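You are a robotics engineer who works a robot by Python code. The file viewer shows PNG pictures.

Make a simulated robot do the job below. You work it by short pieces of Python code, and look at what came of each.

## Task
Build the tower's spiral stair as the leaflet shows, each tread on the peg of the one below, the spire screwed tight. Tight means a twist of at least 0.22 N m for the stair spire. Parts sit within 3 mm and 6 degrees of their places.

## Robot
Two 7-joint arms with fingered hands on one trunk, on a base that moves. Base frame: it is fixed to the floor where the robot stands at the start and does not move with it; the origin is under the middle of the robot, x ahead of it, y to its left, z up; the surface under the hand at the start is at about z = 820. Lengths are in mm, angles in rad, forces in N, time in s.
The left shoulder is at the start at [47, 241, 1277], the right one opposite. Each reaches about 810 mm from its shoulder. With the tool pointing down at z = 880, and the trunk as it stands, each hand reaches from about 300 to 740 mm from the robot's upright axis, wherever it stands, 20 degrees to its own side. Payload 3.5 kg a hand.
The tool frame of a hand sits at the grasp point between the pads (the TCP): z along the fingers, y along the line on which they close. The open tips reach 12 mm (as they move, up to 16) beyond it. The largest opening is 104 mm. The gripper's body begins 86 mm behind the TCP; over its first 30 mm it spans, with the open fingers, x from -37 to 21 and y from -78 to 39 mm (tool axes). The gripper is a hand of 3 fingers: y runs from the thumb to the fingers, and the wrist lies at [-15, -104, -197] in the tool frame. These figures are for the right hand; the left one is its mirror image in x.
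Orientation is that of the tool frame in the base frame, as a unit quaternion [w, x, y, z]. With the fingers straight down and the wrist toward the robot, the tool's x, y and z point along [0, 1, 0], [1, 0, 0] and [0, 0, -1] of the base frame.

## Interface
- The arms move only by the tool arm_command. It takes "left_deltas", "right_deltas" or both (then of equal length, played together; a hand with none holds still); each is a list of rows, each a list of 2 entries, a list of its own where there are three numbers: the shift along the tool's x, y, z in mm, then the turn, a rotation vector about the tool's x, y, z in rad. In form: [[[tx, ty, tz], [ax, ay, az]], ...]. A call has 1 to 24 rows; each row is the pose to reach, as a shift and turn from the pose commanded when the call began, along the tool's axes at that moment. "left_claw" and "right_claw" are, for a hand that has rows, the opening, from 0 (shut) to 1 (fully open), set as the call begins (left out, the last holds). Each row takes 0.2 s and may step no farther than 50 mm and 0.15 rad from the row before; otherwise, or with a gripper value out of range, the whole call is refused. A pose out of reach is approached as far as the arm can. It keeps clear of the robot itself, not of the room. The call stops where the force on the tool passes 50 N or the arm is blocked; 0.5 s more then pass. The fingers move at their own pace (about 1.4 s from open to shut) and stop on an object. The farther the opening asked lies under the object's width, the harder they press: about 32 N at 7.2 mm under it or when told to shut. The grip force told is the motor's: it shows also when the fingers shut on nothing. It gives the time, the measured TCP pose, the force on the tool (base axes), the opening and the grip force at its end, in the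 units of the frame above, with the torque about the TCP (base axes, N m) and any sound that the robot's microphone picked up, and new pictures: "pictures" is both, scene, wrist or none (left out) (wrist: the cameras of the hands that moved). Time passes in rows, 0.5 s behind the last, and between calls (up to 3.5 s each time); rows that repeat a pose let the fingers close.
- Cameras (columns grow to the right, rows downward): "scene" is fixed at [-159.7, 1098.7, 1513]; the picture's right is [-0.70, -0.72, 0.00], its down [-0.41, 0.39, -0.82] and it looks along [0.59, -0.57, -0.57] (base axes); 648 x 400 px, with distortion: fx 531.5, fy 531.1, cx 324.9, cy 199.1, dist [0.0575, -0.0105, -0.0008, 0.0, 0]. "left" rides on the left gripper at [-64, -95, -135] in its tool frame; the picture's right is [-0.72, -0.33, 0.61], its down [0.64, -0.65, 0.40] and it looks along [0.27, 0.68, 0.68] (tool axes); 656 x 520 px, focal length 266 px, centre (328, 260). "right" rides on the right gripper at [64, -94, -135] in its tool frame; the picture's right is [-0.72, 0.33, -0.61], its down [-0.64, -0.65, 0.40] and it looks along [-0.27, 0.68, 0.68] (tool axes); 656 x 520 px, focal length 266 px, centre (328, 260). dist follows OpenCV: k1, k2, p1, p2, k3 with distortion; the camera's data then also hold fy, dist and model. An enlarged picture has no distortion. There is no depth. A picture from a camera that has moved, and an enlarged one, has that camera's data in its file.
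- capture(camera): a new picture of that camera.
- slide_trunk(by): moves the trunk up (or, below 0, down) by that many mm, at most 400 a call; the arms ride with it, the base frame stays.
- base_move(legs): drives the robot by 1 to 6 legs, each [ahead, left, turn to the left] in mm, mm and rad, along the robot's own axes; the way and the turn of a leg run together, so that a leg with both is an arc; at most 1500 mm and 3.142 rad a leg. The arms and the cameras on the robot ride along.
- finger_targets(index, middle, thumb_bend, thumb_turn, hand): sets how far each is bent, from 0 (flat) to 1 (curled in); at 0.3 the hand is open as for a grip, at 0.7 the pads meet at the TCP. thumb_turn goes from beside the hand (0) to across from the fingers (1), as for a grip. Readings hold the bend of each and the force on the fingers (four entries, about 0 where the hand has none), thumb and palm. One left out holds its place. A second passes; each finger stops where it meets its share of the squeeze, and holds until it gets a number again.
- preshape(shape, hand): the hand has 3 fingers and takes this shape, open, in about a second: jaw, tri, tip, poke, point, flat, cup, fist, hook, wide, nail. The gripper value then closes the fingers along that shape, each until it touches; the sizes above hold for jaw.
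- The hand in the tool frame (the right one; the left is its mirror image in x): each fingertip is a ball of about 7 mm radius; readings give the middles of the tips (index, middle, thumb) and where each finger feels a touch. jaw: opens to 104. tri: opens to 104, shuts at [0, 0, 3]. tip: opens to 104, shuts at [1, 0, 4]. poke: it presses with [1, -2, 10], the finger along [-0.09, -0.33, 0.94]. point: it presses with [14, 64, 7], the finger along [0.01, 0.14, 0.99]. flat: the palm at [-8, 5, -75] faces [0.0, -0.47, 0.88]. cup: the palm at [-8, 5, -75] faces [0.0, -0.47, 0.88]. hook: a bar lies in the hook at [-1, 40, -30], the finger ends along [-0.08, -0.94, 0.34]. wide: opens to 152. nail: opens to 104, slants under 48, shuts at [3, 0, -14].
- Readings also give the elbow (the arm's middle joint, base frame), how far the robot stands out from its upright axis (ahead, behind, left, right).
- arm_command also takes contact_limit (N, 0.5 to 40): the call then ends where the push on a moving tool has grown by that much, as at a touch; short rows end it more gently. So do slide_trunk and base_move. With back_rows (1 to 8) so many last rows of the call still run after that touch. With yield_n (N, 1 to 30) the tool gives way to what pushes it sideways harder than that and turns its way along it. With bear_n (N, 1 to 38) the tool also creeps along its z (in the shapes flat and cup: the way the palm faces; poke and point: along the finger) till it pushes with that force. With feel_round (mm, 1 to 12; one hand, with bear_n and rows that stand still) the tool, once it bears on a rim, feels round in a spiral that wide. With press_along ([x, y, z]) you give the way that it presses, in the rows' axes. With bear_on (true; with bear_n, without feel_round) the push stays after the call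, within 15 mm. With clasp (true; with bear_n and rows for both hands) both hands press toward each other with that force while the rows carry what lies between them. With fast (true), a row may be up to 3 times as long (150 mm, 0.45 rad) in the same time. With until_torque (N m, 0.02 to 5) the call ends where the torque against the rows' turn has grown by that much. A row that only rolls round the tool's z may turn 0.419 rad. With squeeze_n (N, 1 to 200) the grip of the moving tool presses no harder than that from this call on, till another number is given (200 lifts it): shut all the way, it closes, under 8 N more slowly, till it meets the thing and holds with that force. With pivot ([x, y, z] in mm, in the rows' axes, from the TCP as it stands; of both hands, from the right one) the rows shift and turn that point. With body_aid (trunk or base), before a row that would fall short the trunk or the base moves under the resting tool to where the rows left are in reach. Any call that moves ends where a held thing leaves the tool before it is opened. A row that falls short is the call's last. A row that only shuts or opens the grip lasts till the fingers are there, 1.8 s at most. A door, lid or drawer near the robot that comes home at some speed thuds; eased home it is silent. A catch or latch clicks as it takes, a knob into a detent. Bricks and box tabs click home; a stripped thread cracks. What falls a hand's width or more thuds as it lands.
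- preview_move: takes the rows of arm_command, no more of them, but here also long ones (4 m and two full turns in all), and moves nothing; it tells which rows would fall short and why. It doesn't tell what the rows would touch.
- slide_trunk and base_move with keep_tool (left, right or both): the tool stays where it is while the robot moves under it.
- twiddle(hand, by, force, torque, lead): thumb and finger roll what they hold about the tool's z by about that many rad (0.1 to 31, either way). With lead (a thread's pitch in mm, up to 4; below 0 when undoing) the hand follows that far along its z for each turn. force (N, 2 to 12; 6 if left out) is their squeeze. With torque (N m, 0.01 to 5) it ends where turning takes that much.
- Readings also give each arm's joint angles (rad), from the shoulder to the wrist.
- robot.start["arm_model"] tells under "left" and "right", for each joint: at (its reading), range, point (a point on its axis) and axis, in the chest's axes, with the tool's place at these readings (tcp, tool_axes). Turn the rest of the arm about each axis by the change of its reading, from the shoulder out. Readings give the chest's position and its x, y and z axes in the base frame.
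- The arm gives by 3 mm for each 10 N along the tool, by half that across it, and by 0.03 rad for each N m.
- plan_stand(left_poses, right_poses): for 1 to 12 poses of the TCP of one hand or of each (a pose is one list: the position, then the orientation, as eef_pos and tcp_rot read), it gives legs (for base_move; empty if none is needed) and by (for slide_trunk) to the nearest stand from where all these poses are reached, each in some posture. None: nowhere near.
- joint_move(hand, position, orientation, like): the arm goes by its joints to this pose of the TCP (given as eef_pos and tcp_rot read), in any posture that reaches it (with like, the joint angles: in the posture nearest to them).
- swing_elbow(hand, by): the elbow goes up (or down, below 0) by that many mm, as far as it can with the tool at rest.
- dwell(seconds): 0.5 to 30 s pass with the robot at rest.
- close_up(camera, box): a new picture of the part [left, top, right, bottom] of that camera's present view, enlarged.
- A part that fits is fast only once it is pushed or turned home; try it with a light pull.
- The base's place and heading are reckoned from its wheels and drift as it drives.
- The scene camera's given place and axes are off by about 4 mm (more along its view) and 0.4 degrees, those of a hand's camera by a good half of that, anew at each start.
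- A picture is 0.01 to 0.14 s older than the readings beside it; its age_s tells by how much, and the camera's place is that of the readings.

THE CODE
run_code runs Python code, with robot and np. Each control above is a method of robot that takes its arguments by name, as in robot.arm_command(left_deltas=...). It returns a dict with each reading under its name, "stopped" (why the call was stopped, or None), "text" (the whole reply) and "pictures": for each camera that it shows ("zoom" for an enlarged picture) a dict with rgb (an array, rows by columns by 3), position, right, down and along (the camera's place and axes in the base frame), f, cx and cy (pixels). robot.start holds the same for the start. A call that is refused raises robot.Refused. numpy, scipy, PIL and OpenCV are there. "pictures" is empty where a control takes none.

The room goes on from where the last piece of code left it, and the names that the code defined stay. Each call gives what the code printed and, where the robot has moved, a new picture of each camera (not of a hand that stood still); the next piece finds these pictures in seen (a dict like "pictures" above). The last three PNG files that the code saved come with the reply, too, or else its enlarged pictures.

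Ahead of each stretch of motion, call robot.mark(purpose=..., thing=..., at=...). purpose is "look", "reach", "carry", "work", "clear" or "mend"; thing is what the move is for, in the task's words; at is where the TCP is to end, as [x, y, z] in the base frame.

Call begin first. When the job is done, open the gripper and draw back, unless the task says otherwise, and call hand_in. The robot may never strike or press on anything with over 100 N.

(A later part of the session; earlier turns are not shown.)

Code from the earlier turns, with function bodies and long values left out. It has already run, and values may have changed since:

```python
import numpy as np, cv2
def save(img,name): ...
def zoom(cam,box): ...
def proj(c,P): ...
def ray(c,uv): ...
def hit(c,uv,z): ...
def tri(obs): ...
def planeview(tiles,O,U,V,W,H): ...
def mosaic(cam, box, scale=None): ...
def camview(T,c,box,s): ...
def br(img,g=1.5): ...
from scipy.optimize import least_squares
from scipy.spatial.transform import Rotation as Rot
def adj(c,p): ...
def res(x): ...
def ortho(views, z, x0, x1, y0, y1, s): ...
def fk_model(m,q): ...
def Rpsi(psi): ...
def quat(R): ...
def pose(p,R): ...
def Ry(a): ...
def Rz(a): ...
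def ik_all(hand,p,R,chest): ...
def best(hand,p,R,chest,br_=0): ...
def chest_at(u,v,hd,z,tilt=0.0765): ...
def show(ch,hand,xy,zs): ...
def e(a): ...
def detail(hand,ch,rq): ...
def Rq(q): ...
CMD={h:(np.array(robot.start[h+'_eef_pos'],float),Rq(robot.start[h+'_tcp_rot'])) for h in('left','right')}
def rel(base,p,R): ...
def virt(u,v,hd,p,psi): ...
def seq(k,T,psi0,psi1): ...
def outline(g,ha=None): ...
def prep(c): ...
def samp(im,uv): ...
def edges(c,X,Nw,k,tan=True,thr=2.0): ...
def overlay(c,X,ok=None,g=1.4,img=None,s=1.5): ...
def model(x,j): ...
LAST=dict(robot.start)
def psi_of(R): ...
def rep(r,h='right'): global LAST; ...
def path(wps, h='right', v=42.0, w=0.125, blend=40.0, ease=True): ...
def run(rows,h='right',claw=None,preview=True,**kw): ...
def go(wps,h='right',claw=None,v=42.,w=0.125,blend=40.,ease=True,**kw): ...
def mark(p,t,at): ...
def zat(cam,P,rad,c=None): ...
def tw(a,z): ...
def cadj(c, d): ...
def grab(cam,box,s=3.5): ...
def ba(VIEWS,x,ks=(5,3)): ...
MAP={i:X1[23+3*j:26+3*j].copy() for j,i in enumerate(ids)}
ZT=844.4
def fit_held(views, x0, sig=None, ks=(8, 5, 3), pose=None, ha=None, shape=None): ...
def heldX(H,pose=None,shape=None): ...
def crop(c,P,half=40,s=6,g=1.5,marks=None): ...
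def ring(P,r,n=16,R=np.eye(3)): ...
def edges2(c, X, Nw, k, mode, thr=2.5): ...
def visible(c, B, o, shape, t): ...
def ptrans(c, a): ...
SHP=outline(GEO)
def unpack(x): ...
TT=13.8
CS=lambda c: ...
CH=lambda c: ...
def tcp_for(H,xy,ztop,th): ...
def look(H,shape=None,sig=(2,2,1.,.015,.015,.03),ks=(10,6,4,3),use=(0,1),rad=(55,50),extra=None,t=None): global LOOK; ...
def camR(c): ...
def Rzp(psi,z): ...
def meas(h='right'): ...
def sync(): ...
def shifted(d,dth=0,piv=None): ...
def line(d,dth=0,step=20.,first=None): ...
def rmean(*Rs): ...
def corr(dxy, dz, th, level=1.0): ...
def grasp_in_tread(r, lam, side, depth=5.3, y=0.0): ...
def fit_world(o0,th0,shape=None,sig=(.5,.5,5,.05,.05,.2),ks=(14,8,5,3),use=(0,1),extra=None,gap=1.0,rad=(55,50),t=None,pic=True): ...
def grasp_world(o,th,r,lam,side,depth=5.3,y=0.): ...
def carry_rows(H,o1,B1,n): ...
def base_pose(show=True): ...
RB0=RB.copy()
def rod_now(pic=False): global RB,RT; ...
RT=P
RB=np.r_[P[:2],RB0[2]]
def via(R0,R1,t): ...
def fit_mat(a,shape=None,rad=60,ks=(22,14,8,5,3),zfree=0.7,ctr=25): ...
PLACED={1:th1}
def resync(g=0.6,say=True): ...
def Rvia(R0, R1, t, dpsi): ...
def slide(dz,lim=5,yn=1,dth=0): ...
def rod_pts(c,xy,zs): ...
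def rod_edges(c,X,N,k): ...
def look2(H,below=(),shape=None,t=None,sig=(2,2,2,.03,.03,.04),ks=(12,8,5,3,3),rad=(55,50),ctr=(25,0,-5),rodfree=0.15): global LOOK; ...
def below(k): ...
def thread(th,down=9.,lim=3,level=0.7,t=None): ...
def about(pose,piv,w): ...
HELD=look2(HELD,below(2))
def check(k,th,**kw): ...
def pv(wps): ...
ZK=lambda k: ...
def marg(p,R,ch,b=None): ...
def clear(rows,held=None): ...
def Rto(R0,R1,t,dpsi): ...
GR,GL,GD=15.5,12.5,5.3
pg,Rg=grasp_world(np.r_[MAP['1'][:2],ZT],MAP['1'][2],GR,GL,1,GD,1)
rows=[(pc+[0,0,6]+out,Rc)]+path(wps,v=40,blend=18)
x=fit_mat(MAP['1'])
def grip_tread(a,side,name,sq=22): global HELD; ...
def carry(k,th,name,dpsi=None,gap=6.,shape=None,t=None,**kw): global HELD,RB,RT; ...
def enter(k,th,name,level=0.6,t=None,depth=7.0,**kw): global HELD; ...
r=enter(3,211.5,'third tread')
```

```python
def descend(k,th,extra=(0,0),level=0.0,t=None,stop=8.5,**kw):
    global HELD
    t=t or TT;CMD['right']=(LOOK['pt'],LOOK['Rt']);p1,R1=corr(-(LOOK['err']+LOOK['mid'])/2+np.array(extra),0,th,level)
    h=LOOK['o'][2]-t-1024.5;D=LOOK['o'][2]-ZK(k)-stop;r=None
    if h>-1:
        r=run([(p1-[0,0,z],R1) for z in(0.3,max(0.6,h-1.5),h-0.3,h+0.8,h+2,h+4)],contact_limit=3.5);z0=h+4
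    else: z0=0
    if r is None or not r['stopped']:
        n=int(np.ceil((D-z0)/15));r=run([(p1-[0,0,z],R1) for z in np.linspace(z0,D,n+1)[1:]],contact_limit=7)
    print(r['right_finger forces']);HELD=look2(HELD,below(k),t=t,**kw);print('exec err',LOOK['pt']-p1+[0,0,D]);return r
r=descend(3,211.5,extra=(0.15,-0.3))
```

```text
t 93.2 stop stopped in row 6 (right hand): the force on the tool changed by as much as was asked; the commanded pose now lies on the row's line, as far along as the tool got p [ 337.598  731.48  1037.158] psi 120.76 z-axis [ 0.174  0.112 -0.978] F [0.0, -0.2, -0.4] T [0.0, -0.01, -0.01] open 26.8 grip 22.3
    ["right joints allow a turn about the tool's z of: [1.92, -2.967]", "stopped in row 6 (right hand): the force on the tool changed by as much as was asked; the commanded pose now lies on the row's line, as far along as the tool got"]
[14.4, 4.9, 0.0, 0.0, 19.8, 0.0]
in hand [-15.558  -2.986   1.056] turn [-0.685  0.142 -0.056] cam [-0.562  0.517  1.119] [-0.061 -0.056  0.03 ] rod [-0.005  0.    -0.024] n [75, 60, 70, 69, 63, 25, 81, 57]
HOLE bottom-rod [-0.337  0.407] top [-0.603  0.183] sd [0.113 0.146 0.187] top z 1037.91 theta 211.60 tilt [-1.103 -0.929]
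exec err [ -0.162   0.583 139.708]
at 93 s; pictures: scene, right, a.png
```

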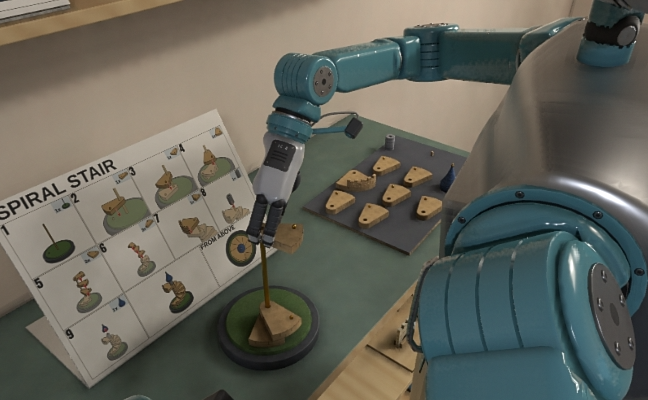

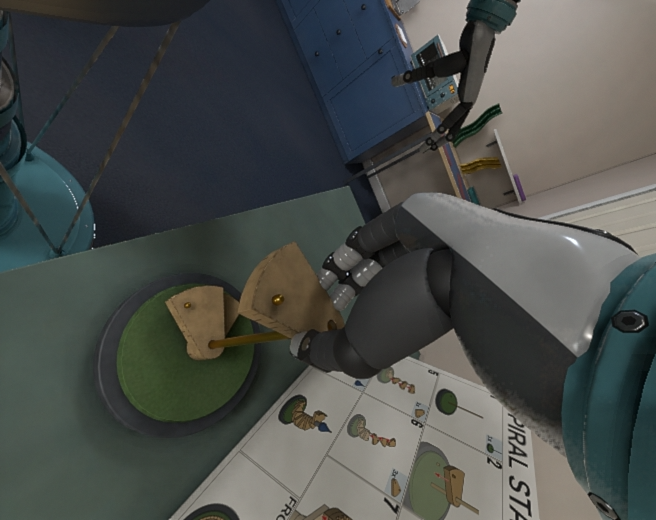

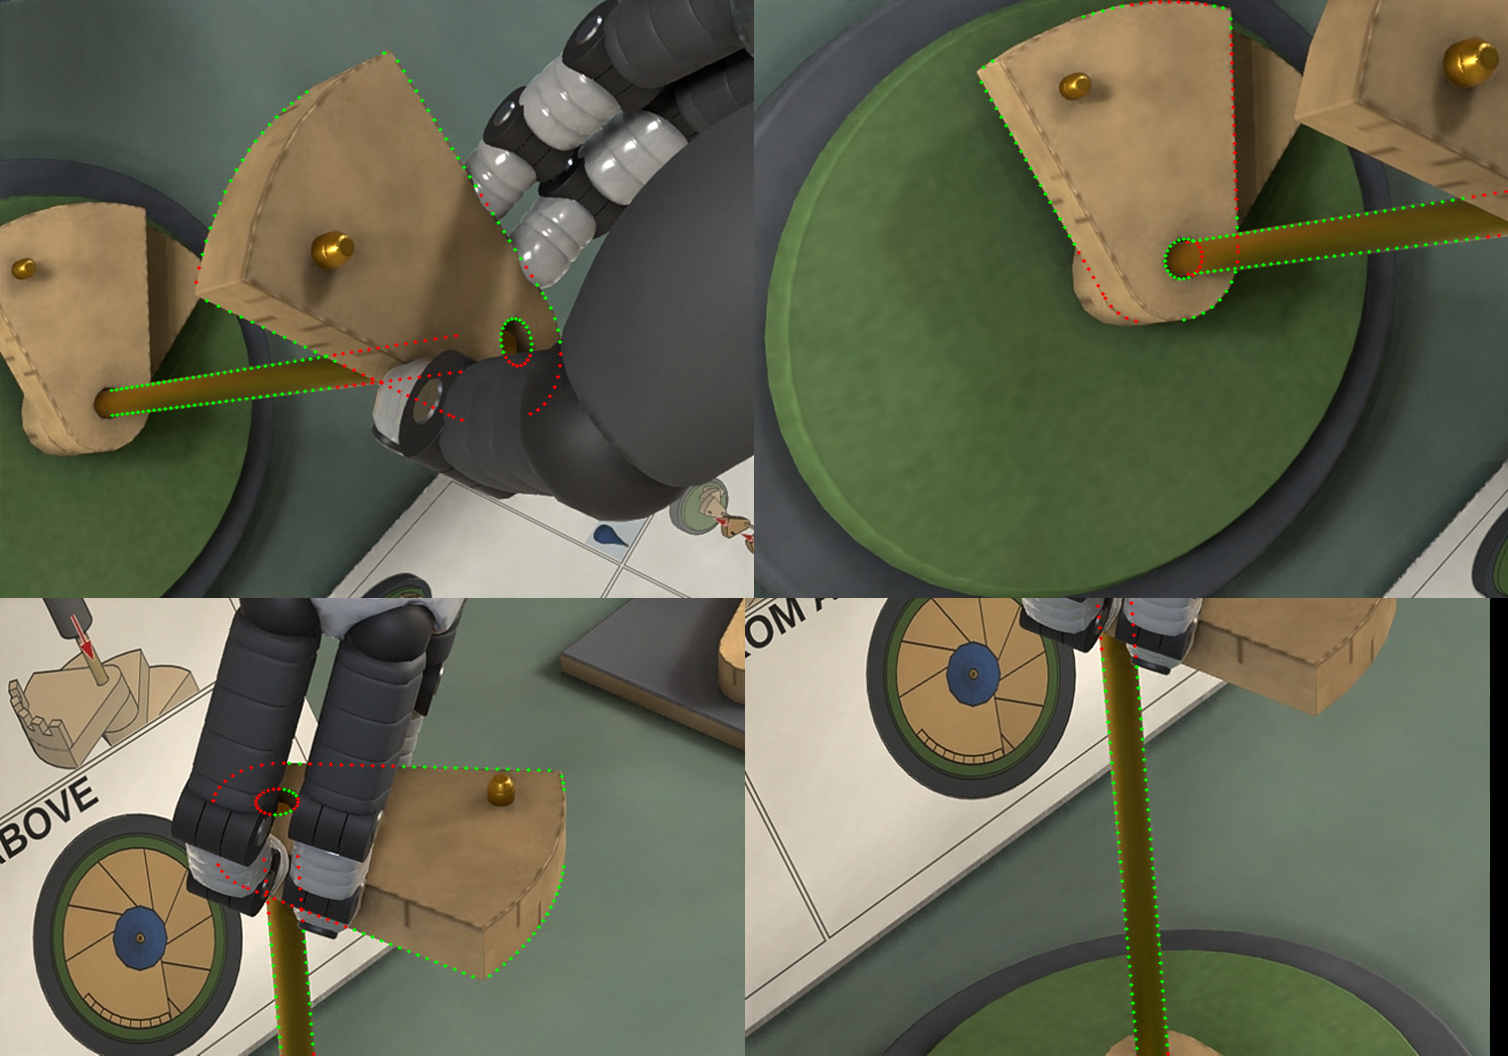

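```python
r=descend(3,211.5,extra=(0.05,-0.2))
```

```text
t 94.7 stop None p [ 338.114  732.124 1033.109] psi 120.71 z-axis [ 0.173  0.112 -0.979] F [0.8, 1.1, -0.5] T [0.03, 0.04, 0.0] open 26.8 grip 22.6
    ["right joints allow a turn about the tool's z of: [1.92, -2.967]"]
t 100.5 stop None p [339.025 732.005 897.105] psi 120.74 z-axis [ 0.171  0.11  -0.979] F [0.1, 0.3, -0.3] T [0.05, -0.03, 0.02] open 26.3 grip 22.0
    ["right joints allow a turn about the tool's z of: [2.443, -2.967]"]
[14.0, 5.4, 0.0, 0.0, 19.5, 0.1]
in hand [-15.349  -2.774   0.922] turn [ 0.154 -0.179  0.982] cam [-0.266 -0.74  -0.585] [-0.076  0.017 -0.007] rod [-0.016 -0.014  0.071] n [44, 40, 2, 2, 2, 0, 14, 21]
HOLE bottom-rod [-0.19  0.13] top [-0.417 -0.035] sd [0.148 0.154 0.194] top z 899.68 theta 212.55 tilt [-0.939 -0.687]
exec err [0.033 0.235 1.176]
at 101 s; pictures: scene, right, a.png
```

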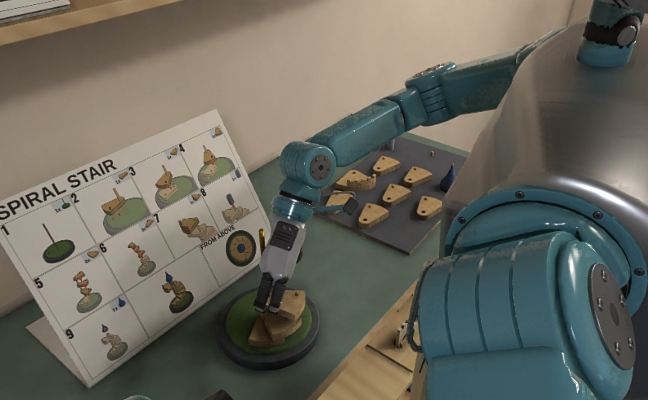

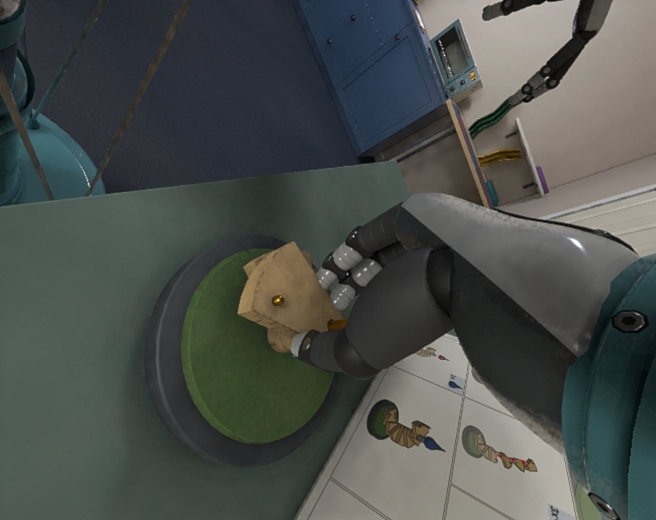

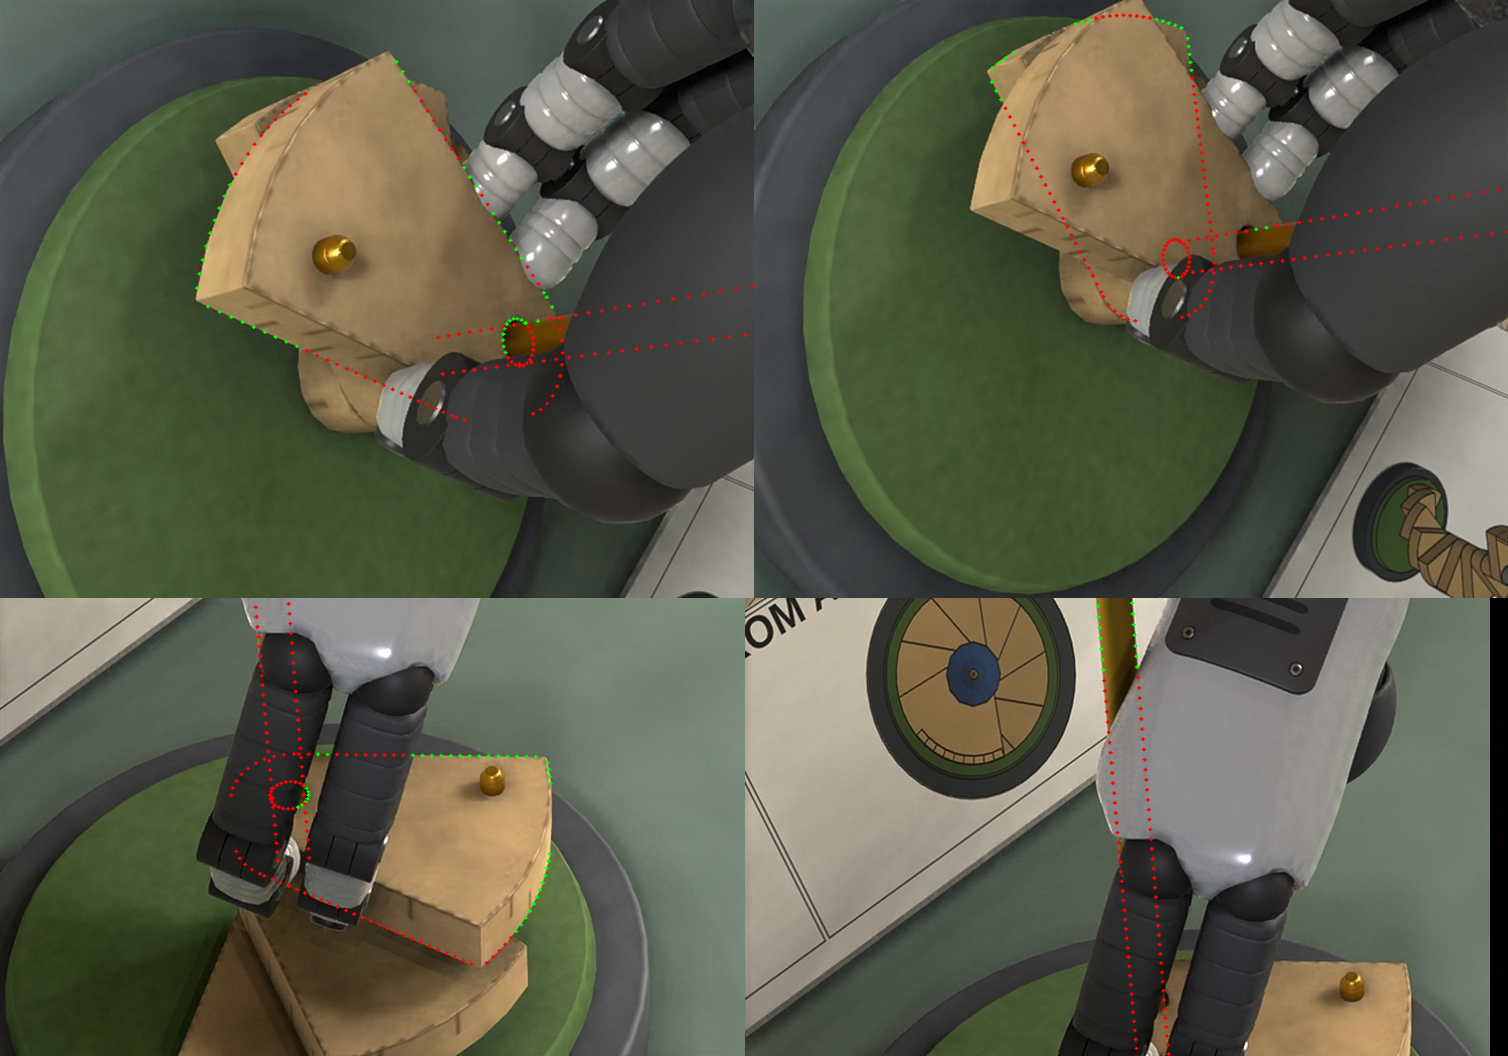

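```python
def seat(k,th,name,claw=0.5,t=None,shape=None,**kw):
    CMD['right']=(LOOK['pt'],LOOK['Rt']);p1,R1=corr(-0.5*LOOK['mid'],0,th,0.0)
    B=LOOK['B'];drop=max(0,-(B@[60,0,0])[2]);D=LOOK['o'][2]-ZK(k)-1.0-drop
    r=run([(p1-[0,0,z],R1) for z in np.r_[0.8,np.linspace(0.8,D,5)[1:]]],contact_limit=4)
    if r['stopped']: return None
    mark('clear',name,p1-[0,0,D]);r=run([CMD['right']],claw=claw)
    PLACED[k]=check(k,th,shape=shape,**kw);return r
r=seat(3,211.6,'third tread')
resync();pc,Rc=CMD['right']
for T in '245':
    pg,Rg=grasp_world(np.r_[MAP[T][:2],ZT],MAP[T][2],15,12,-1,GD,1);pt,Rt=grasp_world(np.r_[RT[:2],1056],247.6,15,12,-1,GD,1)
    print(T,pv([(pc+[-20,-20,60],Rc),(pg+[0,0,60],Rg),(pg,Rg),(pg+[0,0,60],Rg),(pt+[0,-125,16],via(Rg,Rt,.8)),(pt,Rt),(pt-[0,0,152],Rt)]))
```

```text
t 101.9 stop None p [338.279 732.619 889.587] psi 119.81 z-axis [ 0.175  0.11  -0.978] F [1.2, 0.2, -0.1] T [0.03, -0.04, 0.04] open 27.2 grip 22.0
    ["right joints allow a turn about the tool's z of: [2.443, -2.967]"]
t 103.2 stop None p [338.254 732.59  889.448] psi 119.79 z-axis [ 0.175  0.11  -0.978] F [0.3, -0.5, -0.5] T [0.03, 0.0, 0.0] open 51.2 grip 0.0
    ["right joints allow a turn about the tool's z of: [2.443, -2.967]"]
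hole [352.824 736.725 890.705] theta -149.36 tilt [-0.68  -2.375] hand gap [-0.302  0.218  0.034] n [54, 34] med 0.32
tread 3 above seat 0.77
   cmd err [-0.218  1.243 -1.115] [ 0.161 -0.028 -0.019]
2 right hand would fall short: row 7, 8 (row 7: joint 4 at its end (1 is at the shoulder); short by 116.0 mm and 0.209 rad; another posture of the arm reaches the last pose; with body_aid the robot looks for a place from which the rows are in reach)
4 right hand would fall short: row 7, 8, 9, 10 (row 7: joint 4 at its end (1 is at the shoulder); short by 88.0 mm and 0.122 rad; another posture of the arm reaches the last pose; with body_aid the robot looks for a place from which the rows are in reach)
5 right hand would fall short: row 7, 8, 9 (row 7: joint 4 at its end (1 is at the shoulder); short by 19.0 mm and 0.017 rad; another posture of the arm reaches the last pose; with body_aid the robot looks for a place from which the rows are in reach)
at 103 s; pictures: scene, right, a.png
```

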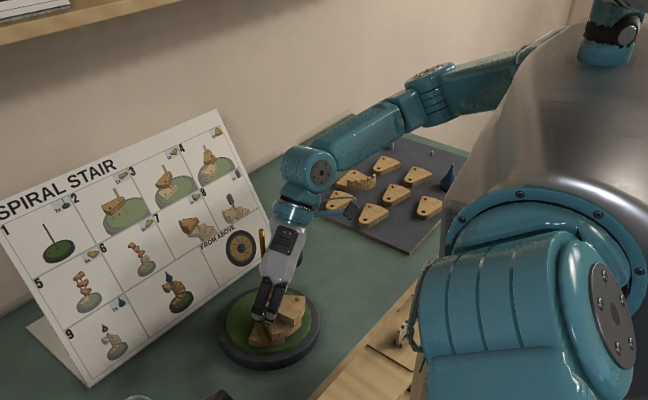

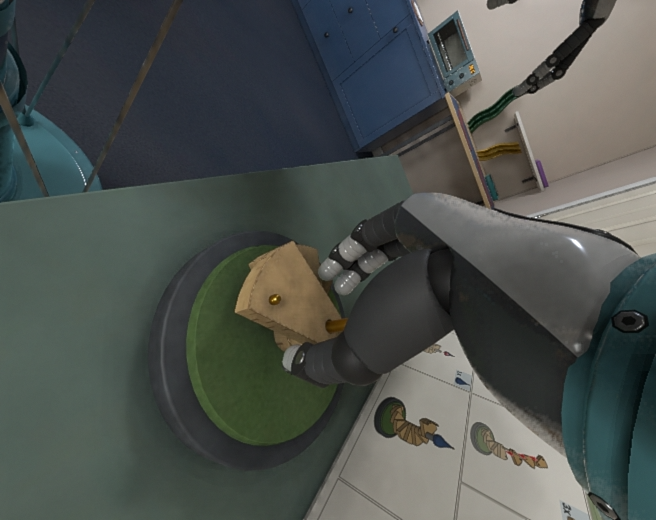

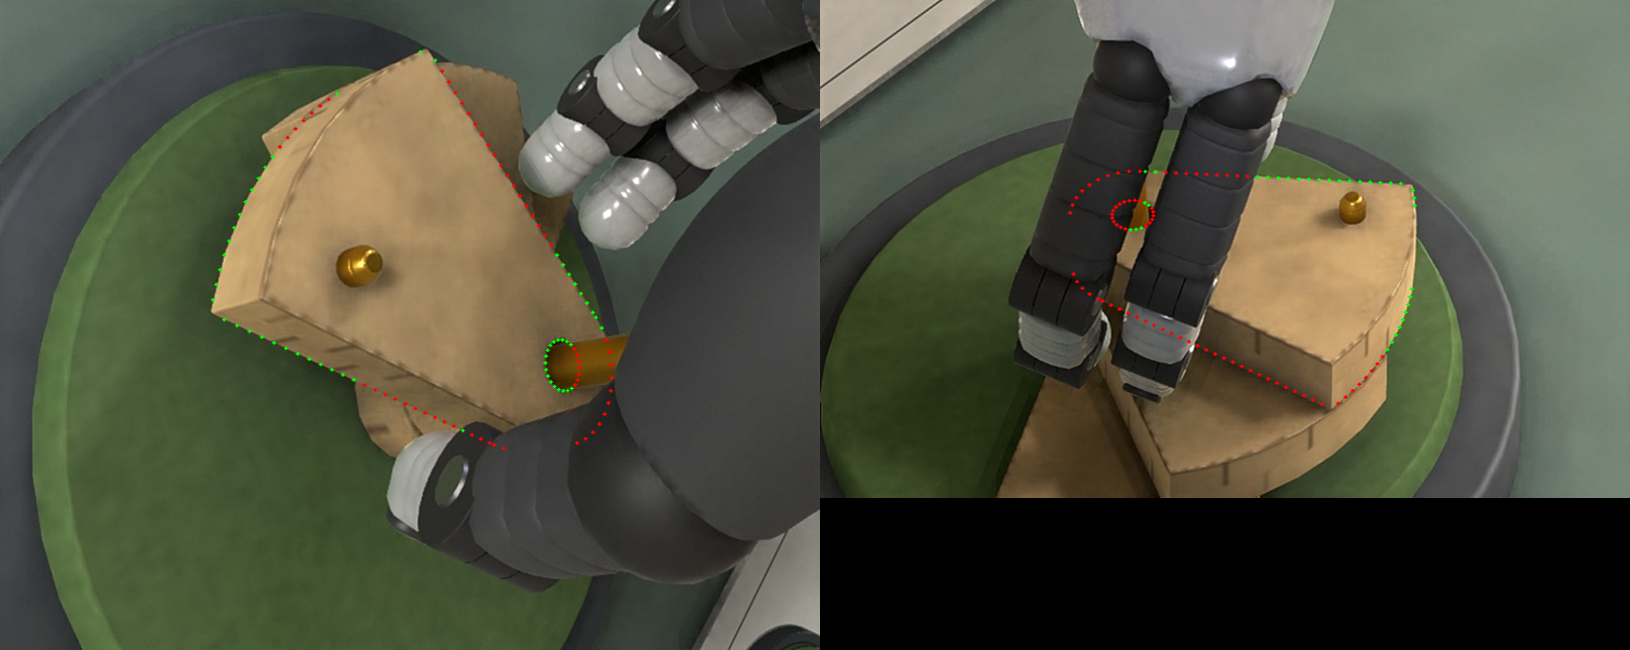

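```python
SHO=np.array(LAST['chest position'])+np.array(LAST['chest axes']).T@[20,-240.5,0];print(SHO)
def push_out(rows,dmin=290.):
    out=[]
    for p,R in rows:
        W=p+R@[-15.1,-104.5,-197.4]-SHO;d=np.linalg.norm(W)
        out.append(round(d))
    return out
def carry_wps(pc,Rc,pt,Rt,dpsi,bulge=0):
    d=pt[:2]-pc[:2];u=d/np.linalg.norm(d);n=np.array([u[1],-u[0]])
    w=[(pc+[0,0,14],Rc),(pc+np.r_[8*u,55],Rc)]
    if bulge: w+=[(np.r_[pt[:2]-190*u+bulge*n,pt[2]-50],Rvia(Rc,Rt,0.6,dpsi)),(np.r_[pt[:2]-80*u+0.65*bulge*n,pt[2]+16],Rvia(Rc,Rt,0.92,dpsi)),(np.r_[pt[:2]-4*u+3*n,pt[2]+20],Rt)]
    else: w+=[(np.r_[pt[:2]-125*u,pt[2]+16],Rvia(Rc,Rt,0.8,dpsi)),(np.r_[pt[:2]-6*u,pt[2]+20],Rt)]
    return w+[(pt,Rt)]
for T,side,bul in(('2',-1,50),('4',-1,70),('5',-1,40),('4',1,0),('2',1,0)):
    pg,Rg=grasp_world(np.r_[MAP[T][:2],ZT],MAP[T][2],15,12,side,GD,1);pt,Rt=grasp_world(np.r_[RT[:2],1056],247.6,15,12,side,GD,1)
    dp=(psi_of(Rt)-psi_of(Rg)+180)%360-180;w=carry_wps(pg,Rg,pt,Rt,dp,bul)
    print(T,side,push_out(w),pv([(pc+[-20,-20,60],Rc),(pg+[0,0,60],Rg),(pg,Rg)]+w[1:]+[(pt-[0,0,152],Rt)]))
```

```text
[  73.184  411.982 1277.986]
2 -1 [370, 342, 293, 308, 337, 339] every row is in reach
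4 -1 [372, 343, 270, 299, 336, 339] every row is in reach
5 -1 [413, 387, 280, 301, 337, 339] every row is in reach
4 1 [478, 457, 397, 433, 437] every row is in reach
2 1 [521, 502, 423, 434, 437] every row is in reach
at 103 s; pictures: scene
```

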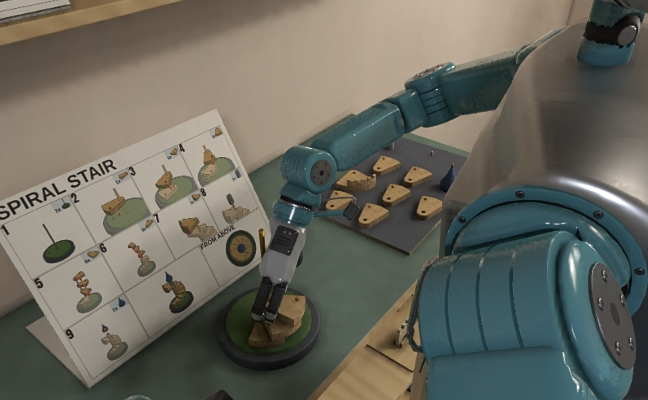

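```python
def visible2(c,B,o,shape,t):
    P,N,K=shape;X=P@B.T+o;Nw=N@B.T;d=c['position']-X;fc=(Nw*d).sum(1)/np.linalg.norm(d,axis=1)
    top=(fc<-0.03)&(K!=3);bot=(fc>0.06)&(K!=3);ho=K==3;cr=(fc>0.25)&(K!=3)
    return np.r_[P[top],P[bot]-[0,0,t],P[ho],P[cr]],np.r_[N[top],N[bot],N[ho],N[cr]],np.r_[np.ones(top.sum()+bot.sum()),np.zeros(ho.sum()+cr.sum())].astype(int)
def check_scene(k,th,shape=None,name='b.png'):
    # the placed tread as the scene camera sees it, hole held on the rod
    shape=shape or SHP;o0=np.r_[RT[:2],ZK(k)];B0=Rz(np.radians(th));c=CS(prep(zat('scene',o0+B0@[22,0,-8],55)));xp=np.r_[o0,0,0,0];x=xp.copy()
    un=lambda x:(B0@Rot.from_rotvec(x[3:6]).as_matrix(),x[:3])
    for kk in(8,5,3,3):
        B,o=un(x);Pm,Nm,md=visible2(c,B,o,shape,TT);tg,n,ok=edges2(c,Pm@B.T+o,Nm@B.T,kk,md)
        s=least_squares(lambda x:np.r_[((proj(c,Pm@un(x)[0].T+un(x)[1])-tg)*n).sum(1)[ok],1.5*(x-xp)/[.25,.25,2,.02,.02,.1]],x,loss='soft_l1',f_scale=0.5,x_scale='jac');x=s.x
    B,o=un(x);t_=np.degrees(np.arctan2(B[1,0],B[0,0]))%360
    print('tread',k,'theta %.2f'%t_,'step %.2f'%((t_-PLACED[k-1])%360),'hole above seat %.2f'%(o[2]-ZK(k)),'socket %.2f'%((o+B@[45.6,-14.8,0])[2]-ZK(k)),'tilt',np.degrees(B[:2,2]),'n',ok.sum())
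    save(overlay(c,Pm@B.T+o,ok,s=1.6),name);return t_
def reach(T,side,name,th_now,dp=None,over=False,claw=0.5,goal=None):
    resync();pc,Rc=CMD['right'];out=np.r_[e(th_now),0]
    pg,Rg=goal or grasp_world(np.r_[MAP[T][:2],ZT],MAP[T][2],GR,GL,side,GD,1)
    if dp is None: dp=(psi_of(Rg)-psi_of(Rc)+180)%360-180
    u=(pg-pc)[:2];u=np.r_[u/np.linalg.norm(u),0];a=pc+30*out+[0,0,48]
    if over: wps=[(pc+4*out+[0,0,22],Rc),(np.r_[(pc+12*out)[:2],RT[2]+30],Rc),(np.r_[(pc+110*u)[:2],RT[2]+32],Rvia(Rc,Rg,.15,dp))]
    else: wps=[(pc+5*out+[0,0,22],Rc),(a,Rc),(a+100*u,Rvia(Rc,Rg,.15,dp))]
    wps+=[(pg-25*u+[0,0,72],Rvia(Rc,Rg,.93,dp)),(pg+[0,0,35],Rg)]
    rows=[(pc+[0,0,6]+out,Rc)]+path(wps,v=42,blend=18);print(len(rows),'turn %.0f'%dp);clear(rows)
    return rows,pg,Rg
GR,GL,GD=16,12.5,5.7
rows,pg,Rg=reach('2',1,'fourth tread',211)
mark('reach','fourth tread',pg);r=run(rows,claw=0.5);print(r['right_joint angles'])
x=fit_mat(MAP['2'],zfree=1.5);PLACED[3]=check_scene(3,211.5)
```

```text
cmd err [-0.087  0.497 -0.446] [ 0.064 -0.011 -0.007]
16 turn 73
rod [  8  10  19  30  38  61  87 111 137 163 191 219 248 276 302 315] leaflet 139 spire 181
low [878 885 901 922 924 923 920 917 915 912 909 906 904 897 875 864]
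t 106.8 stop None p [434.517 399.013 874.619] psi -166.81 z-axis [-0.053  0.213 -0.976] F [-0.9, -0.2, 0.3] T [0.02, -0.01, -0.02] open 51.6 grip 0.0
    ["right joints allow a turn about the tool's z of: [2.443, -0.175]"]
[1.136, 0.899, -1.449, 1.182, 1.794, -1.738, -2.859]
mat fit [431.546 415.615 -76.791 843.696] diff [-0.524 -0.009  0.001 -0.704] n 102 med 0.28
tread 3 theta 209.89 step 34.35 hole above seat 0.45 socket -0.26 tilt [-0.425 -2.062] n 108
at 107 s; pictures: scene, right, a.png, b.png
```

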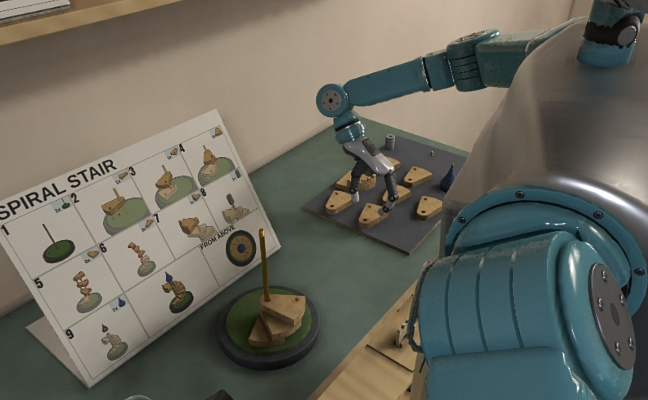

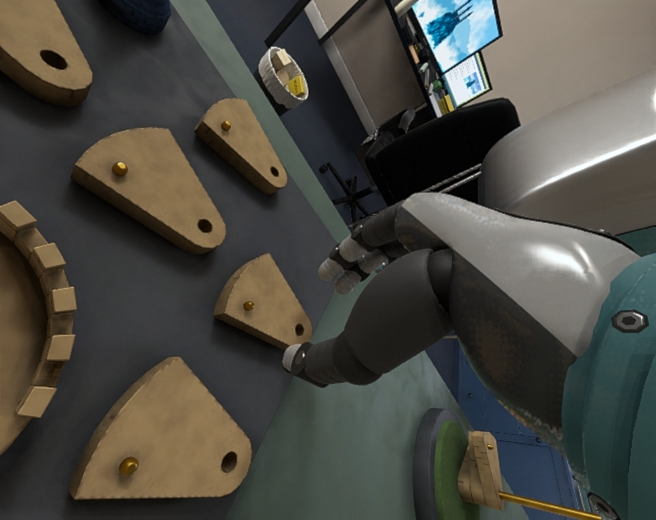

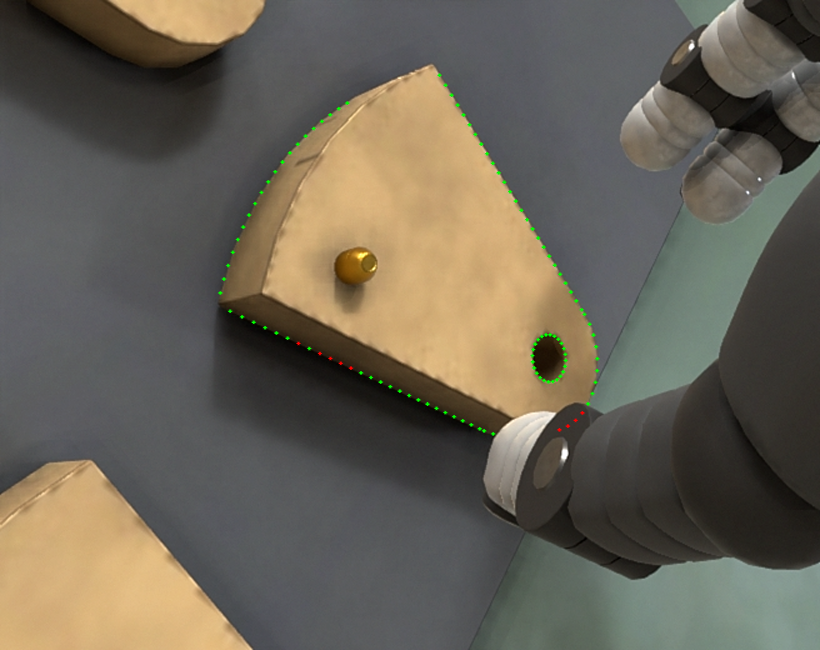

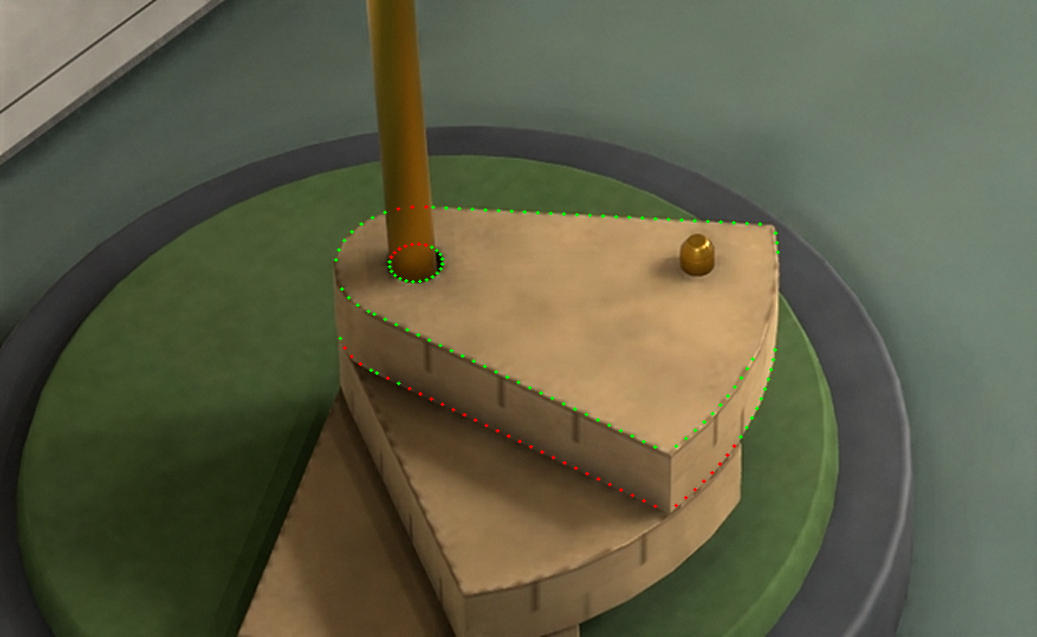

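```python
def side_view(k,rad=60,name='c.png',cam='right'):
    z=zat(cam,np.r_[RT[:2],ZK(k)-14],rad);c=CH(z) if cam=='right' else CS(z)
    # redraw as a level camera that looks straight at the stack
    ctr=np.r_[RT[:2],ZK(k)-14];al=ctr-c['position'];dist=np.linalg.norm(al);al/=dist;rt=np.cross(al,[0,0,1.]);rt/=np.linalg.norm(rt);dn=np.cross(al,rt);s=7.
    img=planeview([c],ctr-80*rt-45*dn,rt/s,dn/s,int(160*s),int(90*s));save(br(img,1.4),name)
side_view(3,70)
```

```text
at 107 s; pictures: c.png
```

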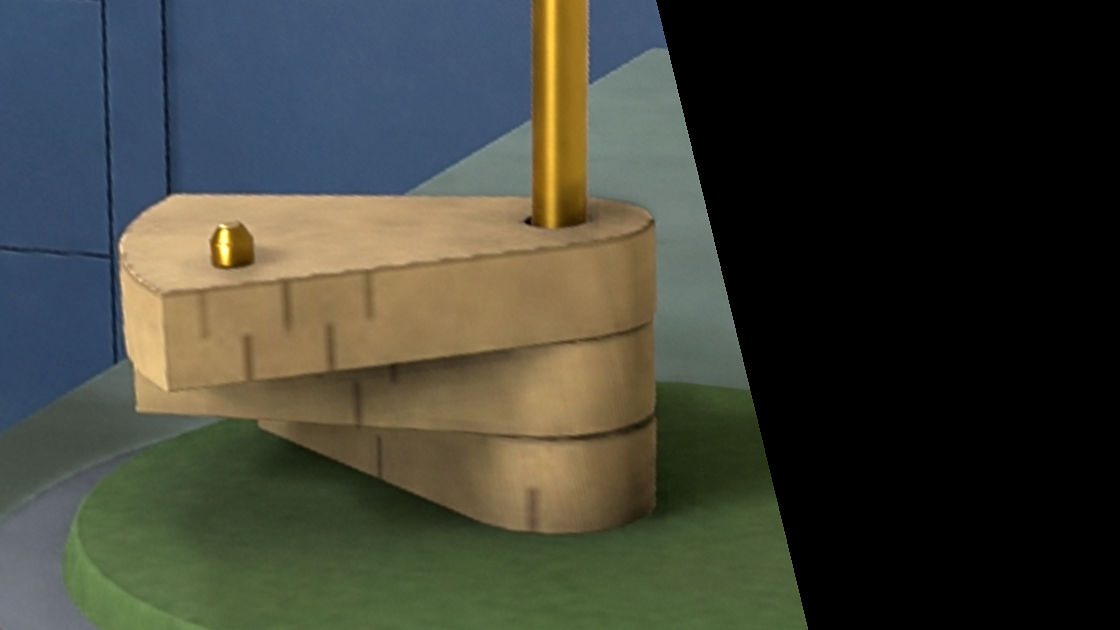

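```python
POSE={}
def check_both(k,th,shape=None,name='b.png',hand=True):
    shape=shape or SHP;o0=np.r_[RT[:2],ZK(k)+.3];B0=Rz(np.radians(th));cs=[CS(prep(zat('scene',o0+B0@[22,0,-8],55)))]
    if hand:
        c=robot.capture(camera='right')['pictures']['right'];q=o0+B0@[25,0,-5];uv=proj(c,q)[0]
        if (q-c['position'])@c['along']>0 and 20<uv[0]<636 and 20<uv[1]<500: cs.append(CH(prep(zat('right',q,55,c))))
    xp=np.r_[o0,np.zeros(6)];x=xp.copy();un=lambda x:(B0@Rot.from_rotvec(x[3:6]).as_matrix(),x[:3])
    for kk in(10,6,4,3,3):
        B,o=un(x);D=[]
        for j,c in enumerate(cs):
            Pm,Nm,md=(visible2 if j==0 else visible)(c,B,o,shape,TT);D.append((Pm,)+edges2(c,Pm@B.T+o+j*x[6:],Nm@B.T,kk,md))
        f=lambda x:np.concatenate([((proj(c,d[0]@un(x)[0].T+un(x)[1]+j*x[6:])-d[1])*d[2]).sum(1)[d[3]] for j,(c,d) in enumerate(zip(cs,D))]+[1.5*(x-xp)/[.3,.3,1.5,.025,.025,.1,1.5,1.5,1.5]])
        x=least_squares(f,x,loss='soft_l1',f_scale=0.5,x_scale='jac').x
    B,o=un(x);t_=np.degrees(np.arctan2(B[1,0],B[0,0]))%360;pg=o+B@[45.6,14.8,4]-np.r_[RT[:2],0];nx=(np.degrees(np.arctan2(pg[1],pg[0]))+18.1)%360
    print('tread',k,'theta %.2f'%t_,'step %.2f'%((t_-PLACED[k-1])%360),'hole above seat %.2f'%(o[2]-ZK(k)),'socket %.2f'%((o+B@[45.6,-14.8,0])[2]-ZK(k)),'tilt',np.degrees(B[:2,2]),'n',[int(d[3].sum()) for d in D],'next %.2f'%nx)
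    ims=[overlay(c,d[0]@B.T+o+j*x[6:],d[3],s=1.2) for j,(c,d) in enumerate(zip(cs,D))];h=max(i.shape[0] for i in ims);save(np.hstack([np.pad(i,((0,h-i.shape[0]),(0,0),(0,0))) for i in ims]),name)
    PLACED[k]=t_;POSE[k]=(o-np.r_[RT[:2],0],B);return nx
def below(k): return [(POSE[k-1][0]+np.r_[RT[:2],0],POSE[k-1][1])]
NX=check_both(3,210.2)
r=grip_tread(x,1,'fourth tread')
if r and min(r['right_finger forces'][i] for i in(0,1,4))>2: r=carry(4,NX,'fourth tread')
```

```text
tread 3 theta 210.32 step 34.78 hole above seat 0.34 socket -0.85 tilt [-0.964 -2.261] n [104, 63] next 246.90
t 107.9 stop None p [434.548 398.15  844.191] psi -166.82 z-axis [-0.047  0.206 -0.977] F [0.1, -0.5, 0.4] T [-0.02, 0.0, -0.01] open 51.6 grip 0.0
    ["right joints allow a turn about the tool's z of: [2.618, -0.175]"]
t 109.8 stop None p [434.598 398.183 844.363] psi -166.84 z-axis [-0.046  0.206 -0.977] F [-0.3, 0.3, 0.0] T [0.0, 0.0, 0.01] open 31.0 grip 17.3
    ["right joints allow a turn about the tool's z of: [2.618, -0.175]"]
[9.3, 3.8, 0.1, 0.0, 13.4, 0.0] [[5.8, 23.1, 4.2], [-11.6, 19.0, 3.2], [-0.4, -24.0, 3.2]]
in hand [-15.785  -1.682   3.529] turn [ 0.71  -0.267 -0.85 ] scene gap [0. 0. 0.] n [66, 0] med 0.17
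hole-rod [  79.133 -322.582] scene [  79.133 -322.582] top z 844.26 theta -77.69 tilt deg [-0.919  0.357]
rod tip [ 353.566  736.785 1034.957] moved [ 0.146 -0.112] err 0.091
   cmd err [ 0.297 -0.431  2.468] [-0.239 -0.163 -0.058]
rod [314 312 301 273 243 213 184 154 124  95  60] leaflet 152 spire 165
low [ 830  838  857  891  918  943  969  995 1021 1045 1058]
t 113.1 stop None p [ 344.397  720.929 1058.1  ] psi 157.79 z-axis [ 0.072  0.207 -0.976] F [0.8, 0.0, -0.6] T [0.04, 0.0, 0.02] open 28.1 grip 21.9
    ["right joints allow a turn about the tool's z of: [3.665, -2.094]"]
14 [14.1, 6.5, 0.0, 0.1, 19.3, 0.0] [1.424, 0.511, -1.354, 1.653, 1.981, -1.337, -1.421]
in hand [-14.06   -1.105   5.974] turn [ 3.38  -7.877  1.045] cam [-0.841  1.039 -0.486] [-0.069 -0.026  0.009] rod [-0.015  0.012  0.047] n [75, 71, 76, 76, 65, 13, 86, 47]
HOLE bottom-rod [-0.941 -4.928] top [-0.973 -2.841] sd [0.162 0.158 0.17 ] top z 1054.63 theta 247.69 tilt [-0.135  8.662]
at 113 s; pictures: scene, right, b.png, a.png
```

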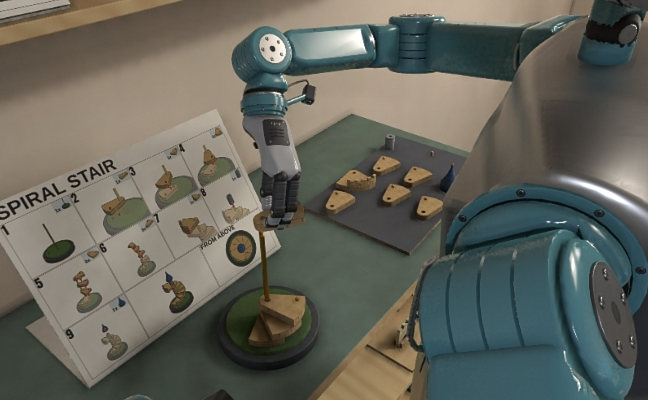

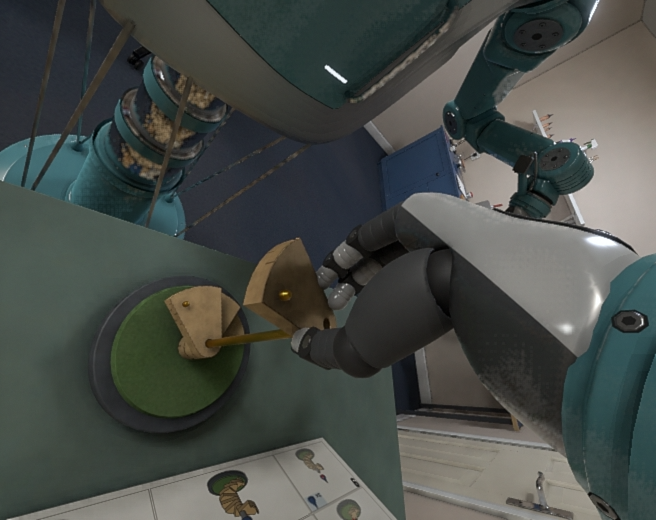

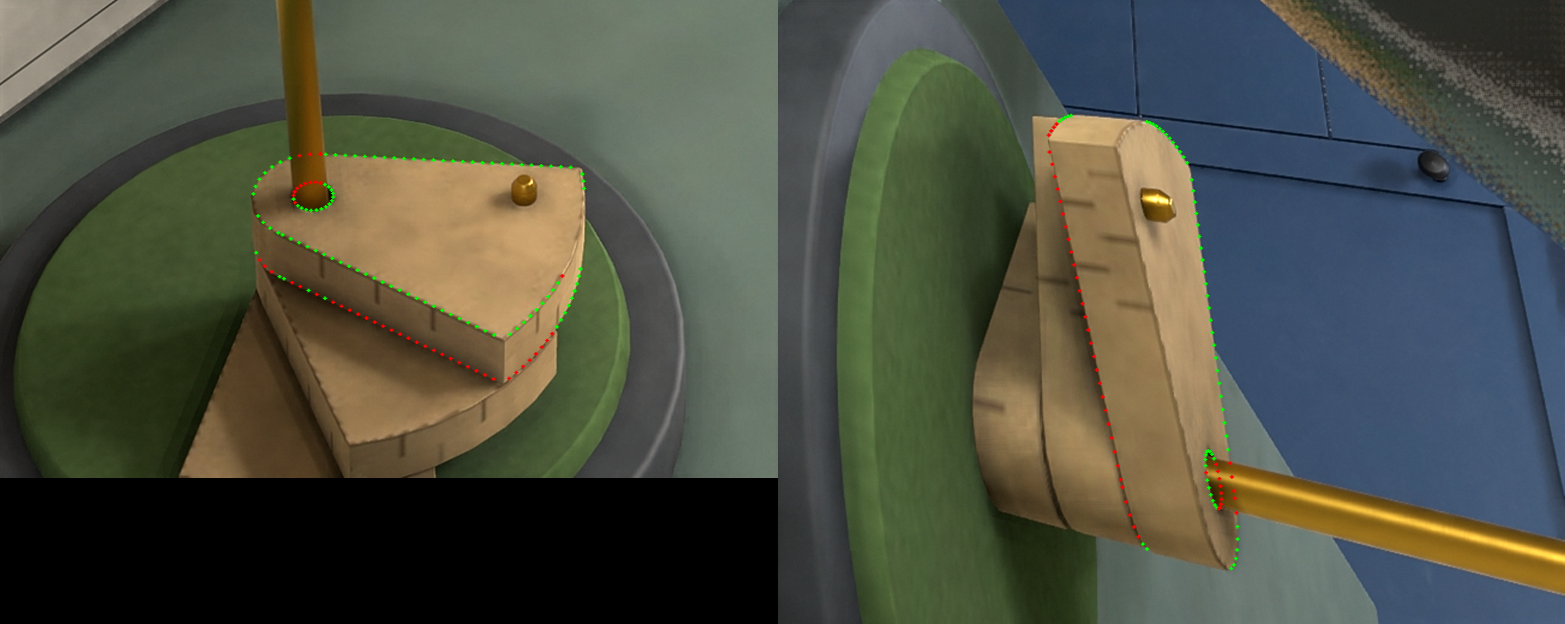

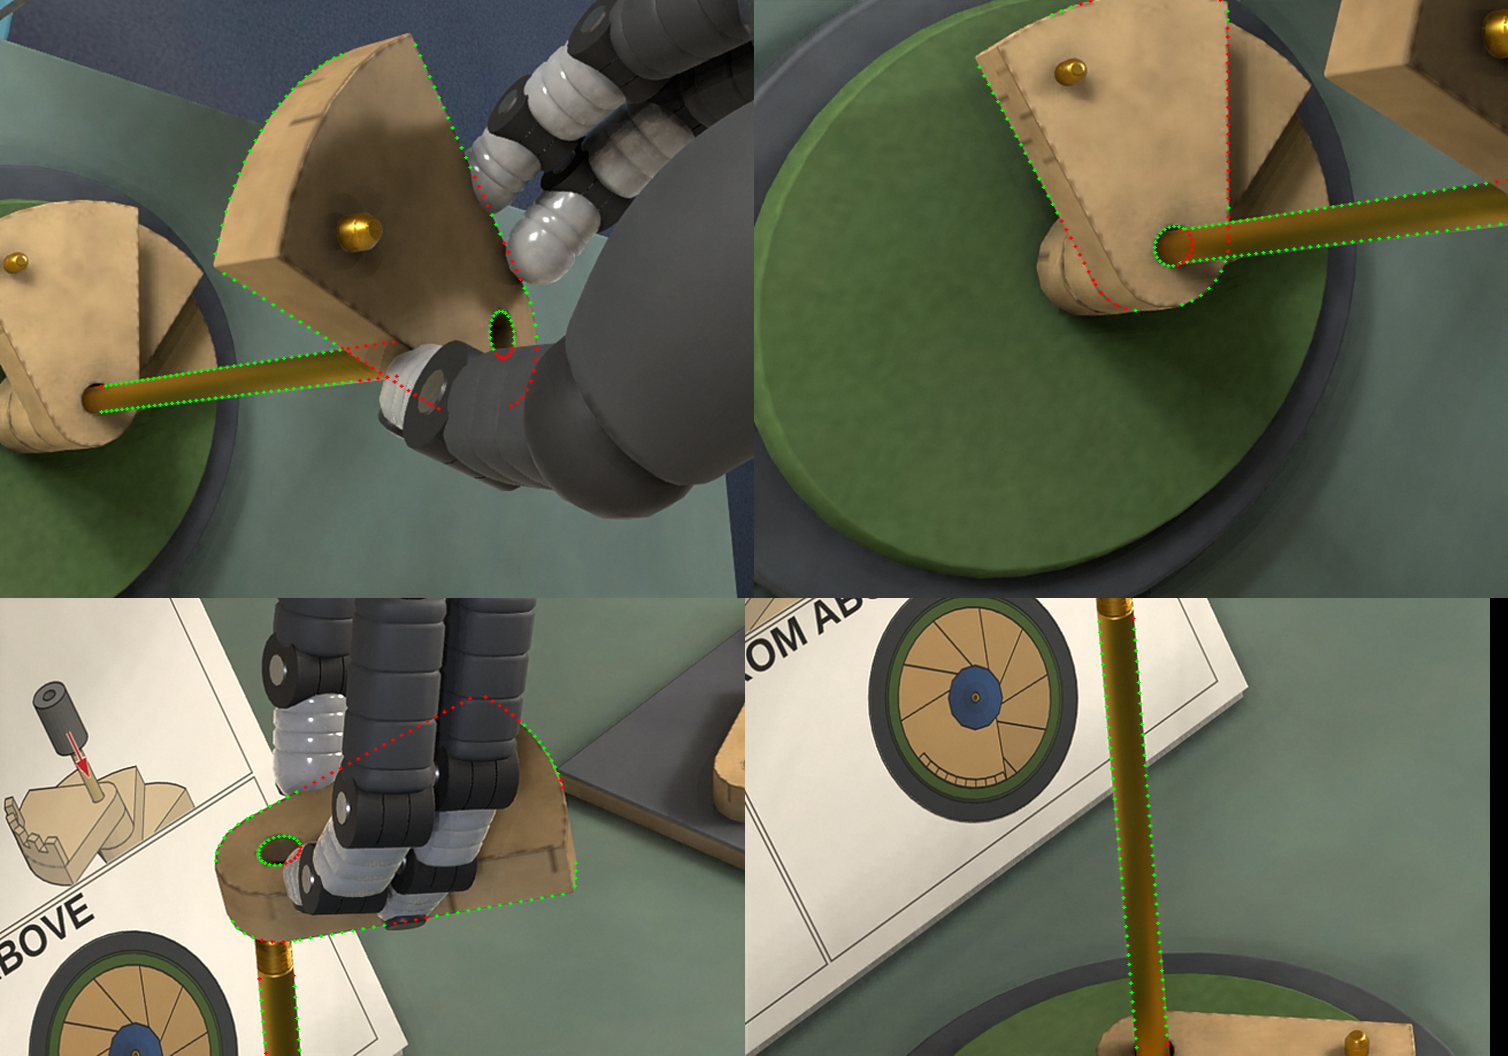

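```python
CMD['right']=(LOOK['pt'],LOOK['Rt']);gap=LOOK['o'][2]-TT-RT[2]
p1,R1=corr(-LOOK['mid'],-(gap-4),NX,1.0);pc,Rc=CMD['right']
r=run([(pc+(p1-pc)*f,via(Rc,R1,f)) for f in(.25,.55,.85,1)]);print(r['right_finger forces'],r['right_fingertips'])
HELD=look2(HELD,below(4));print('exec err',LOOK['pt']-p1)
```

```text
t 114.3 stop None p [ 347.337  724.025 1052.693] psi 157.18 z-axis [ 0.075  0.351 -0.933] F [-0.8, 0.1, -0.6] T [0.04, -0.02, 0.01] open 28.1 grip 22.0
    ["right joints allow a turn about the tool's z of: [2.793, -2.269]"]
[14.3, 5.7, 0.1, 0.0, 19.0, 0.0] [[5.1, 22.9, 3.7], [-11.1, 17.4, 3.4], [0.9, -23.1, 3.5]]
in hand [-13.706  -1.771   6.238] turn [-1.386 -0.895 -2.06 ] cam [-0.087 -0.002  0.146] [-0.101 -0.029 -0.03 ] rod [0.002 0.01  0.075] n [78, 71, 76, 67, 57, 18, 86, 44]
HOLE bottom-rod [1.099 0.402] top [1.491 0.469] sd [0.163 0.158 0.174] top z 1051.33 theta 244.93 tilt [1.63  0.278]
exec err [ 0.994  0.953 -0.918]
at 114 s; pictures: scene, right, a.png
```

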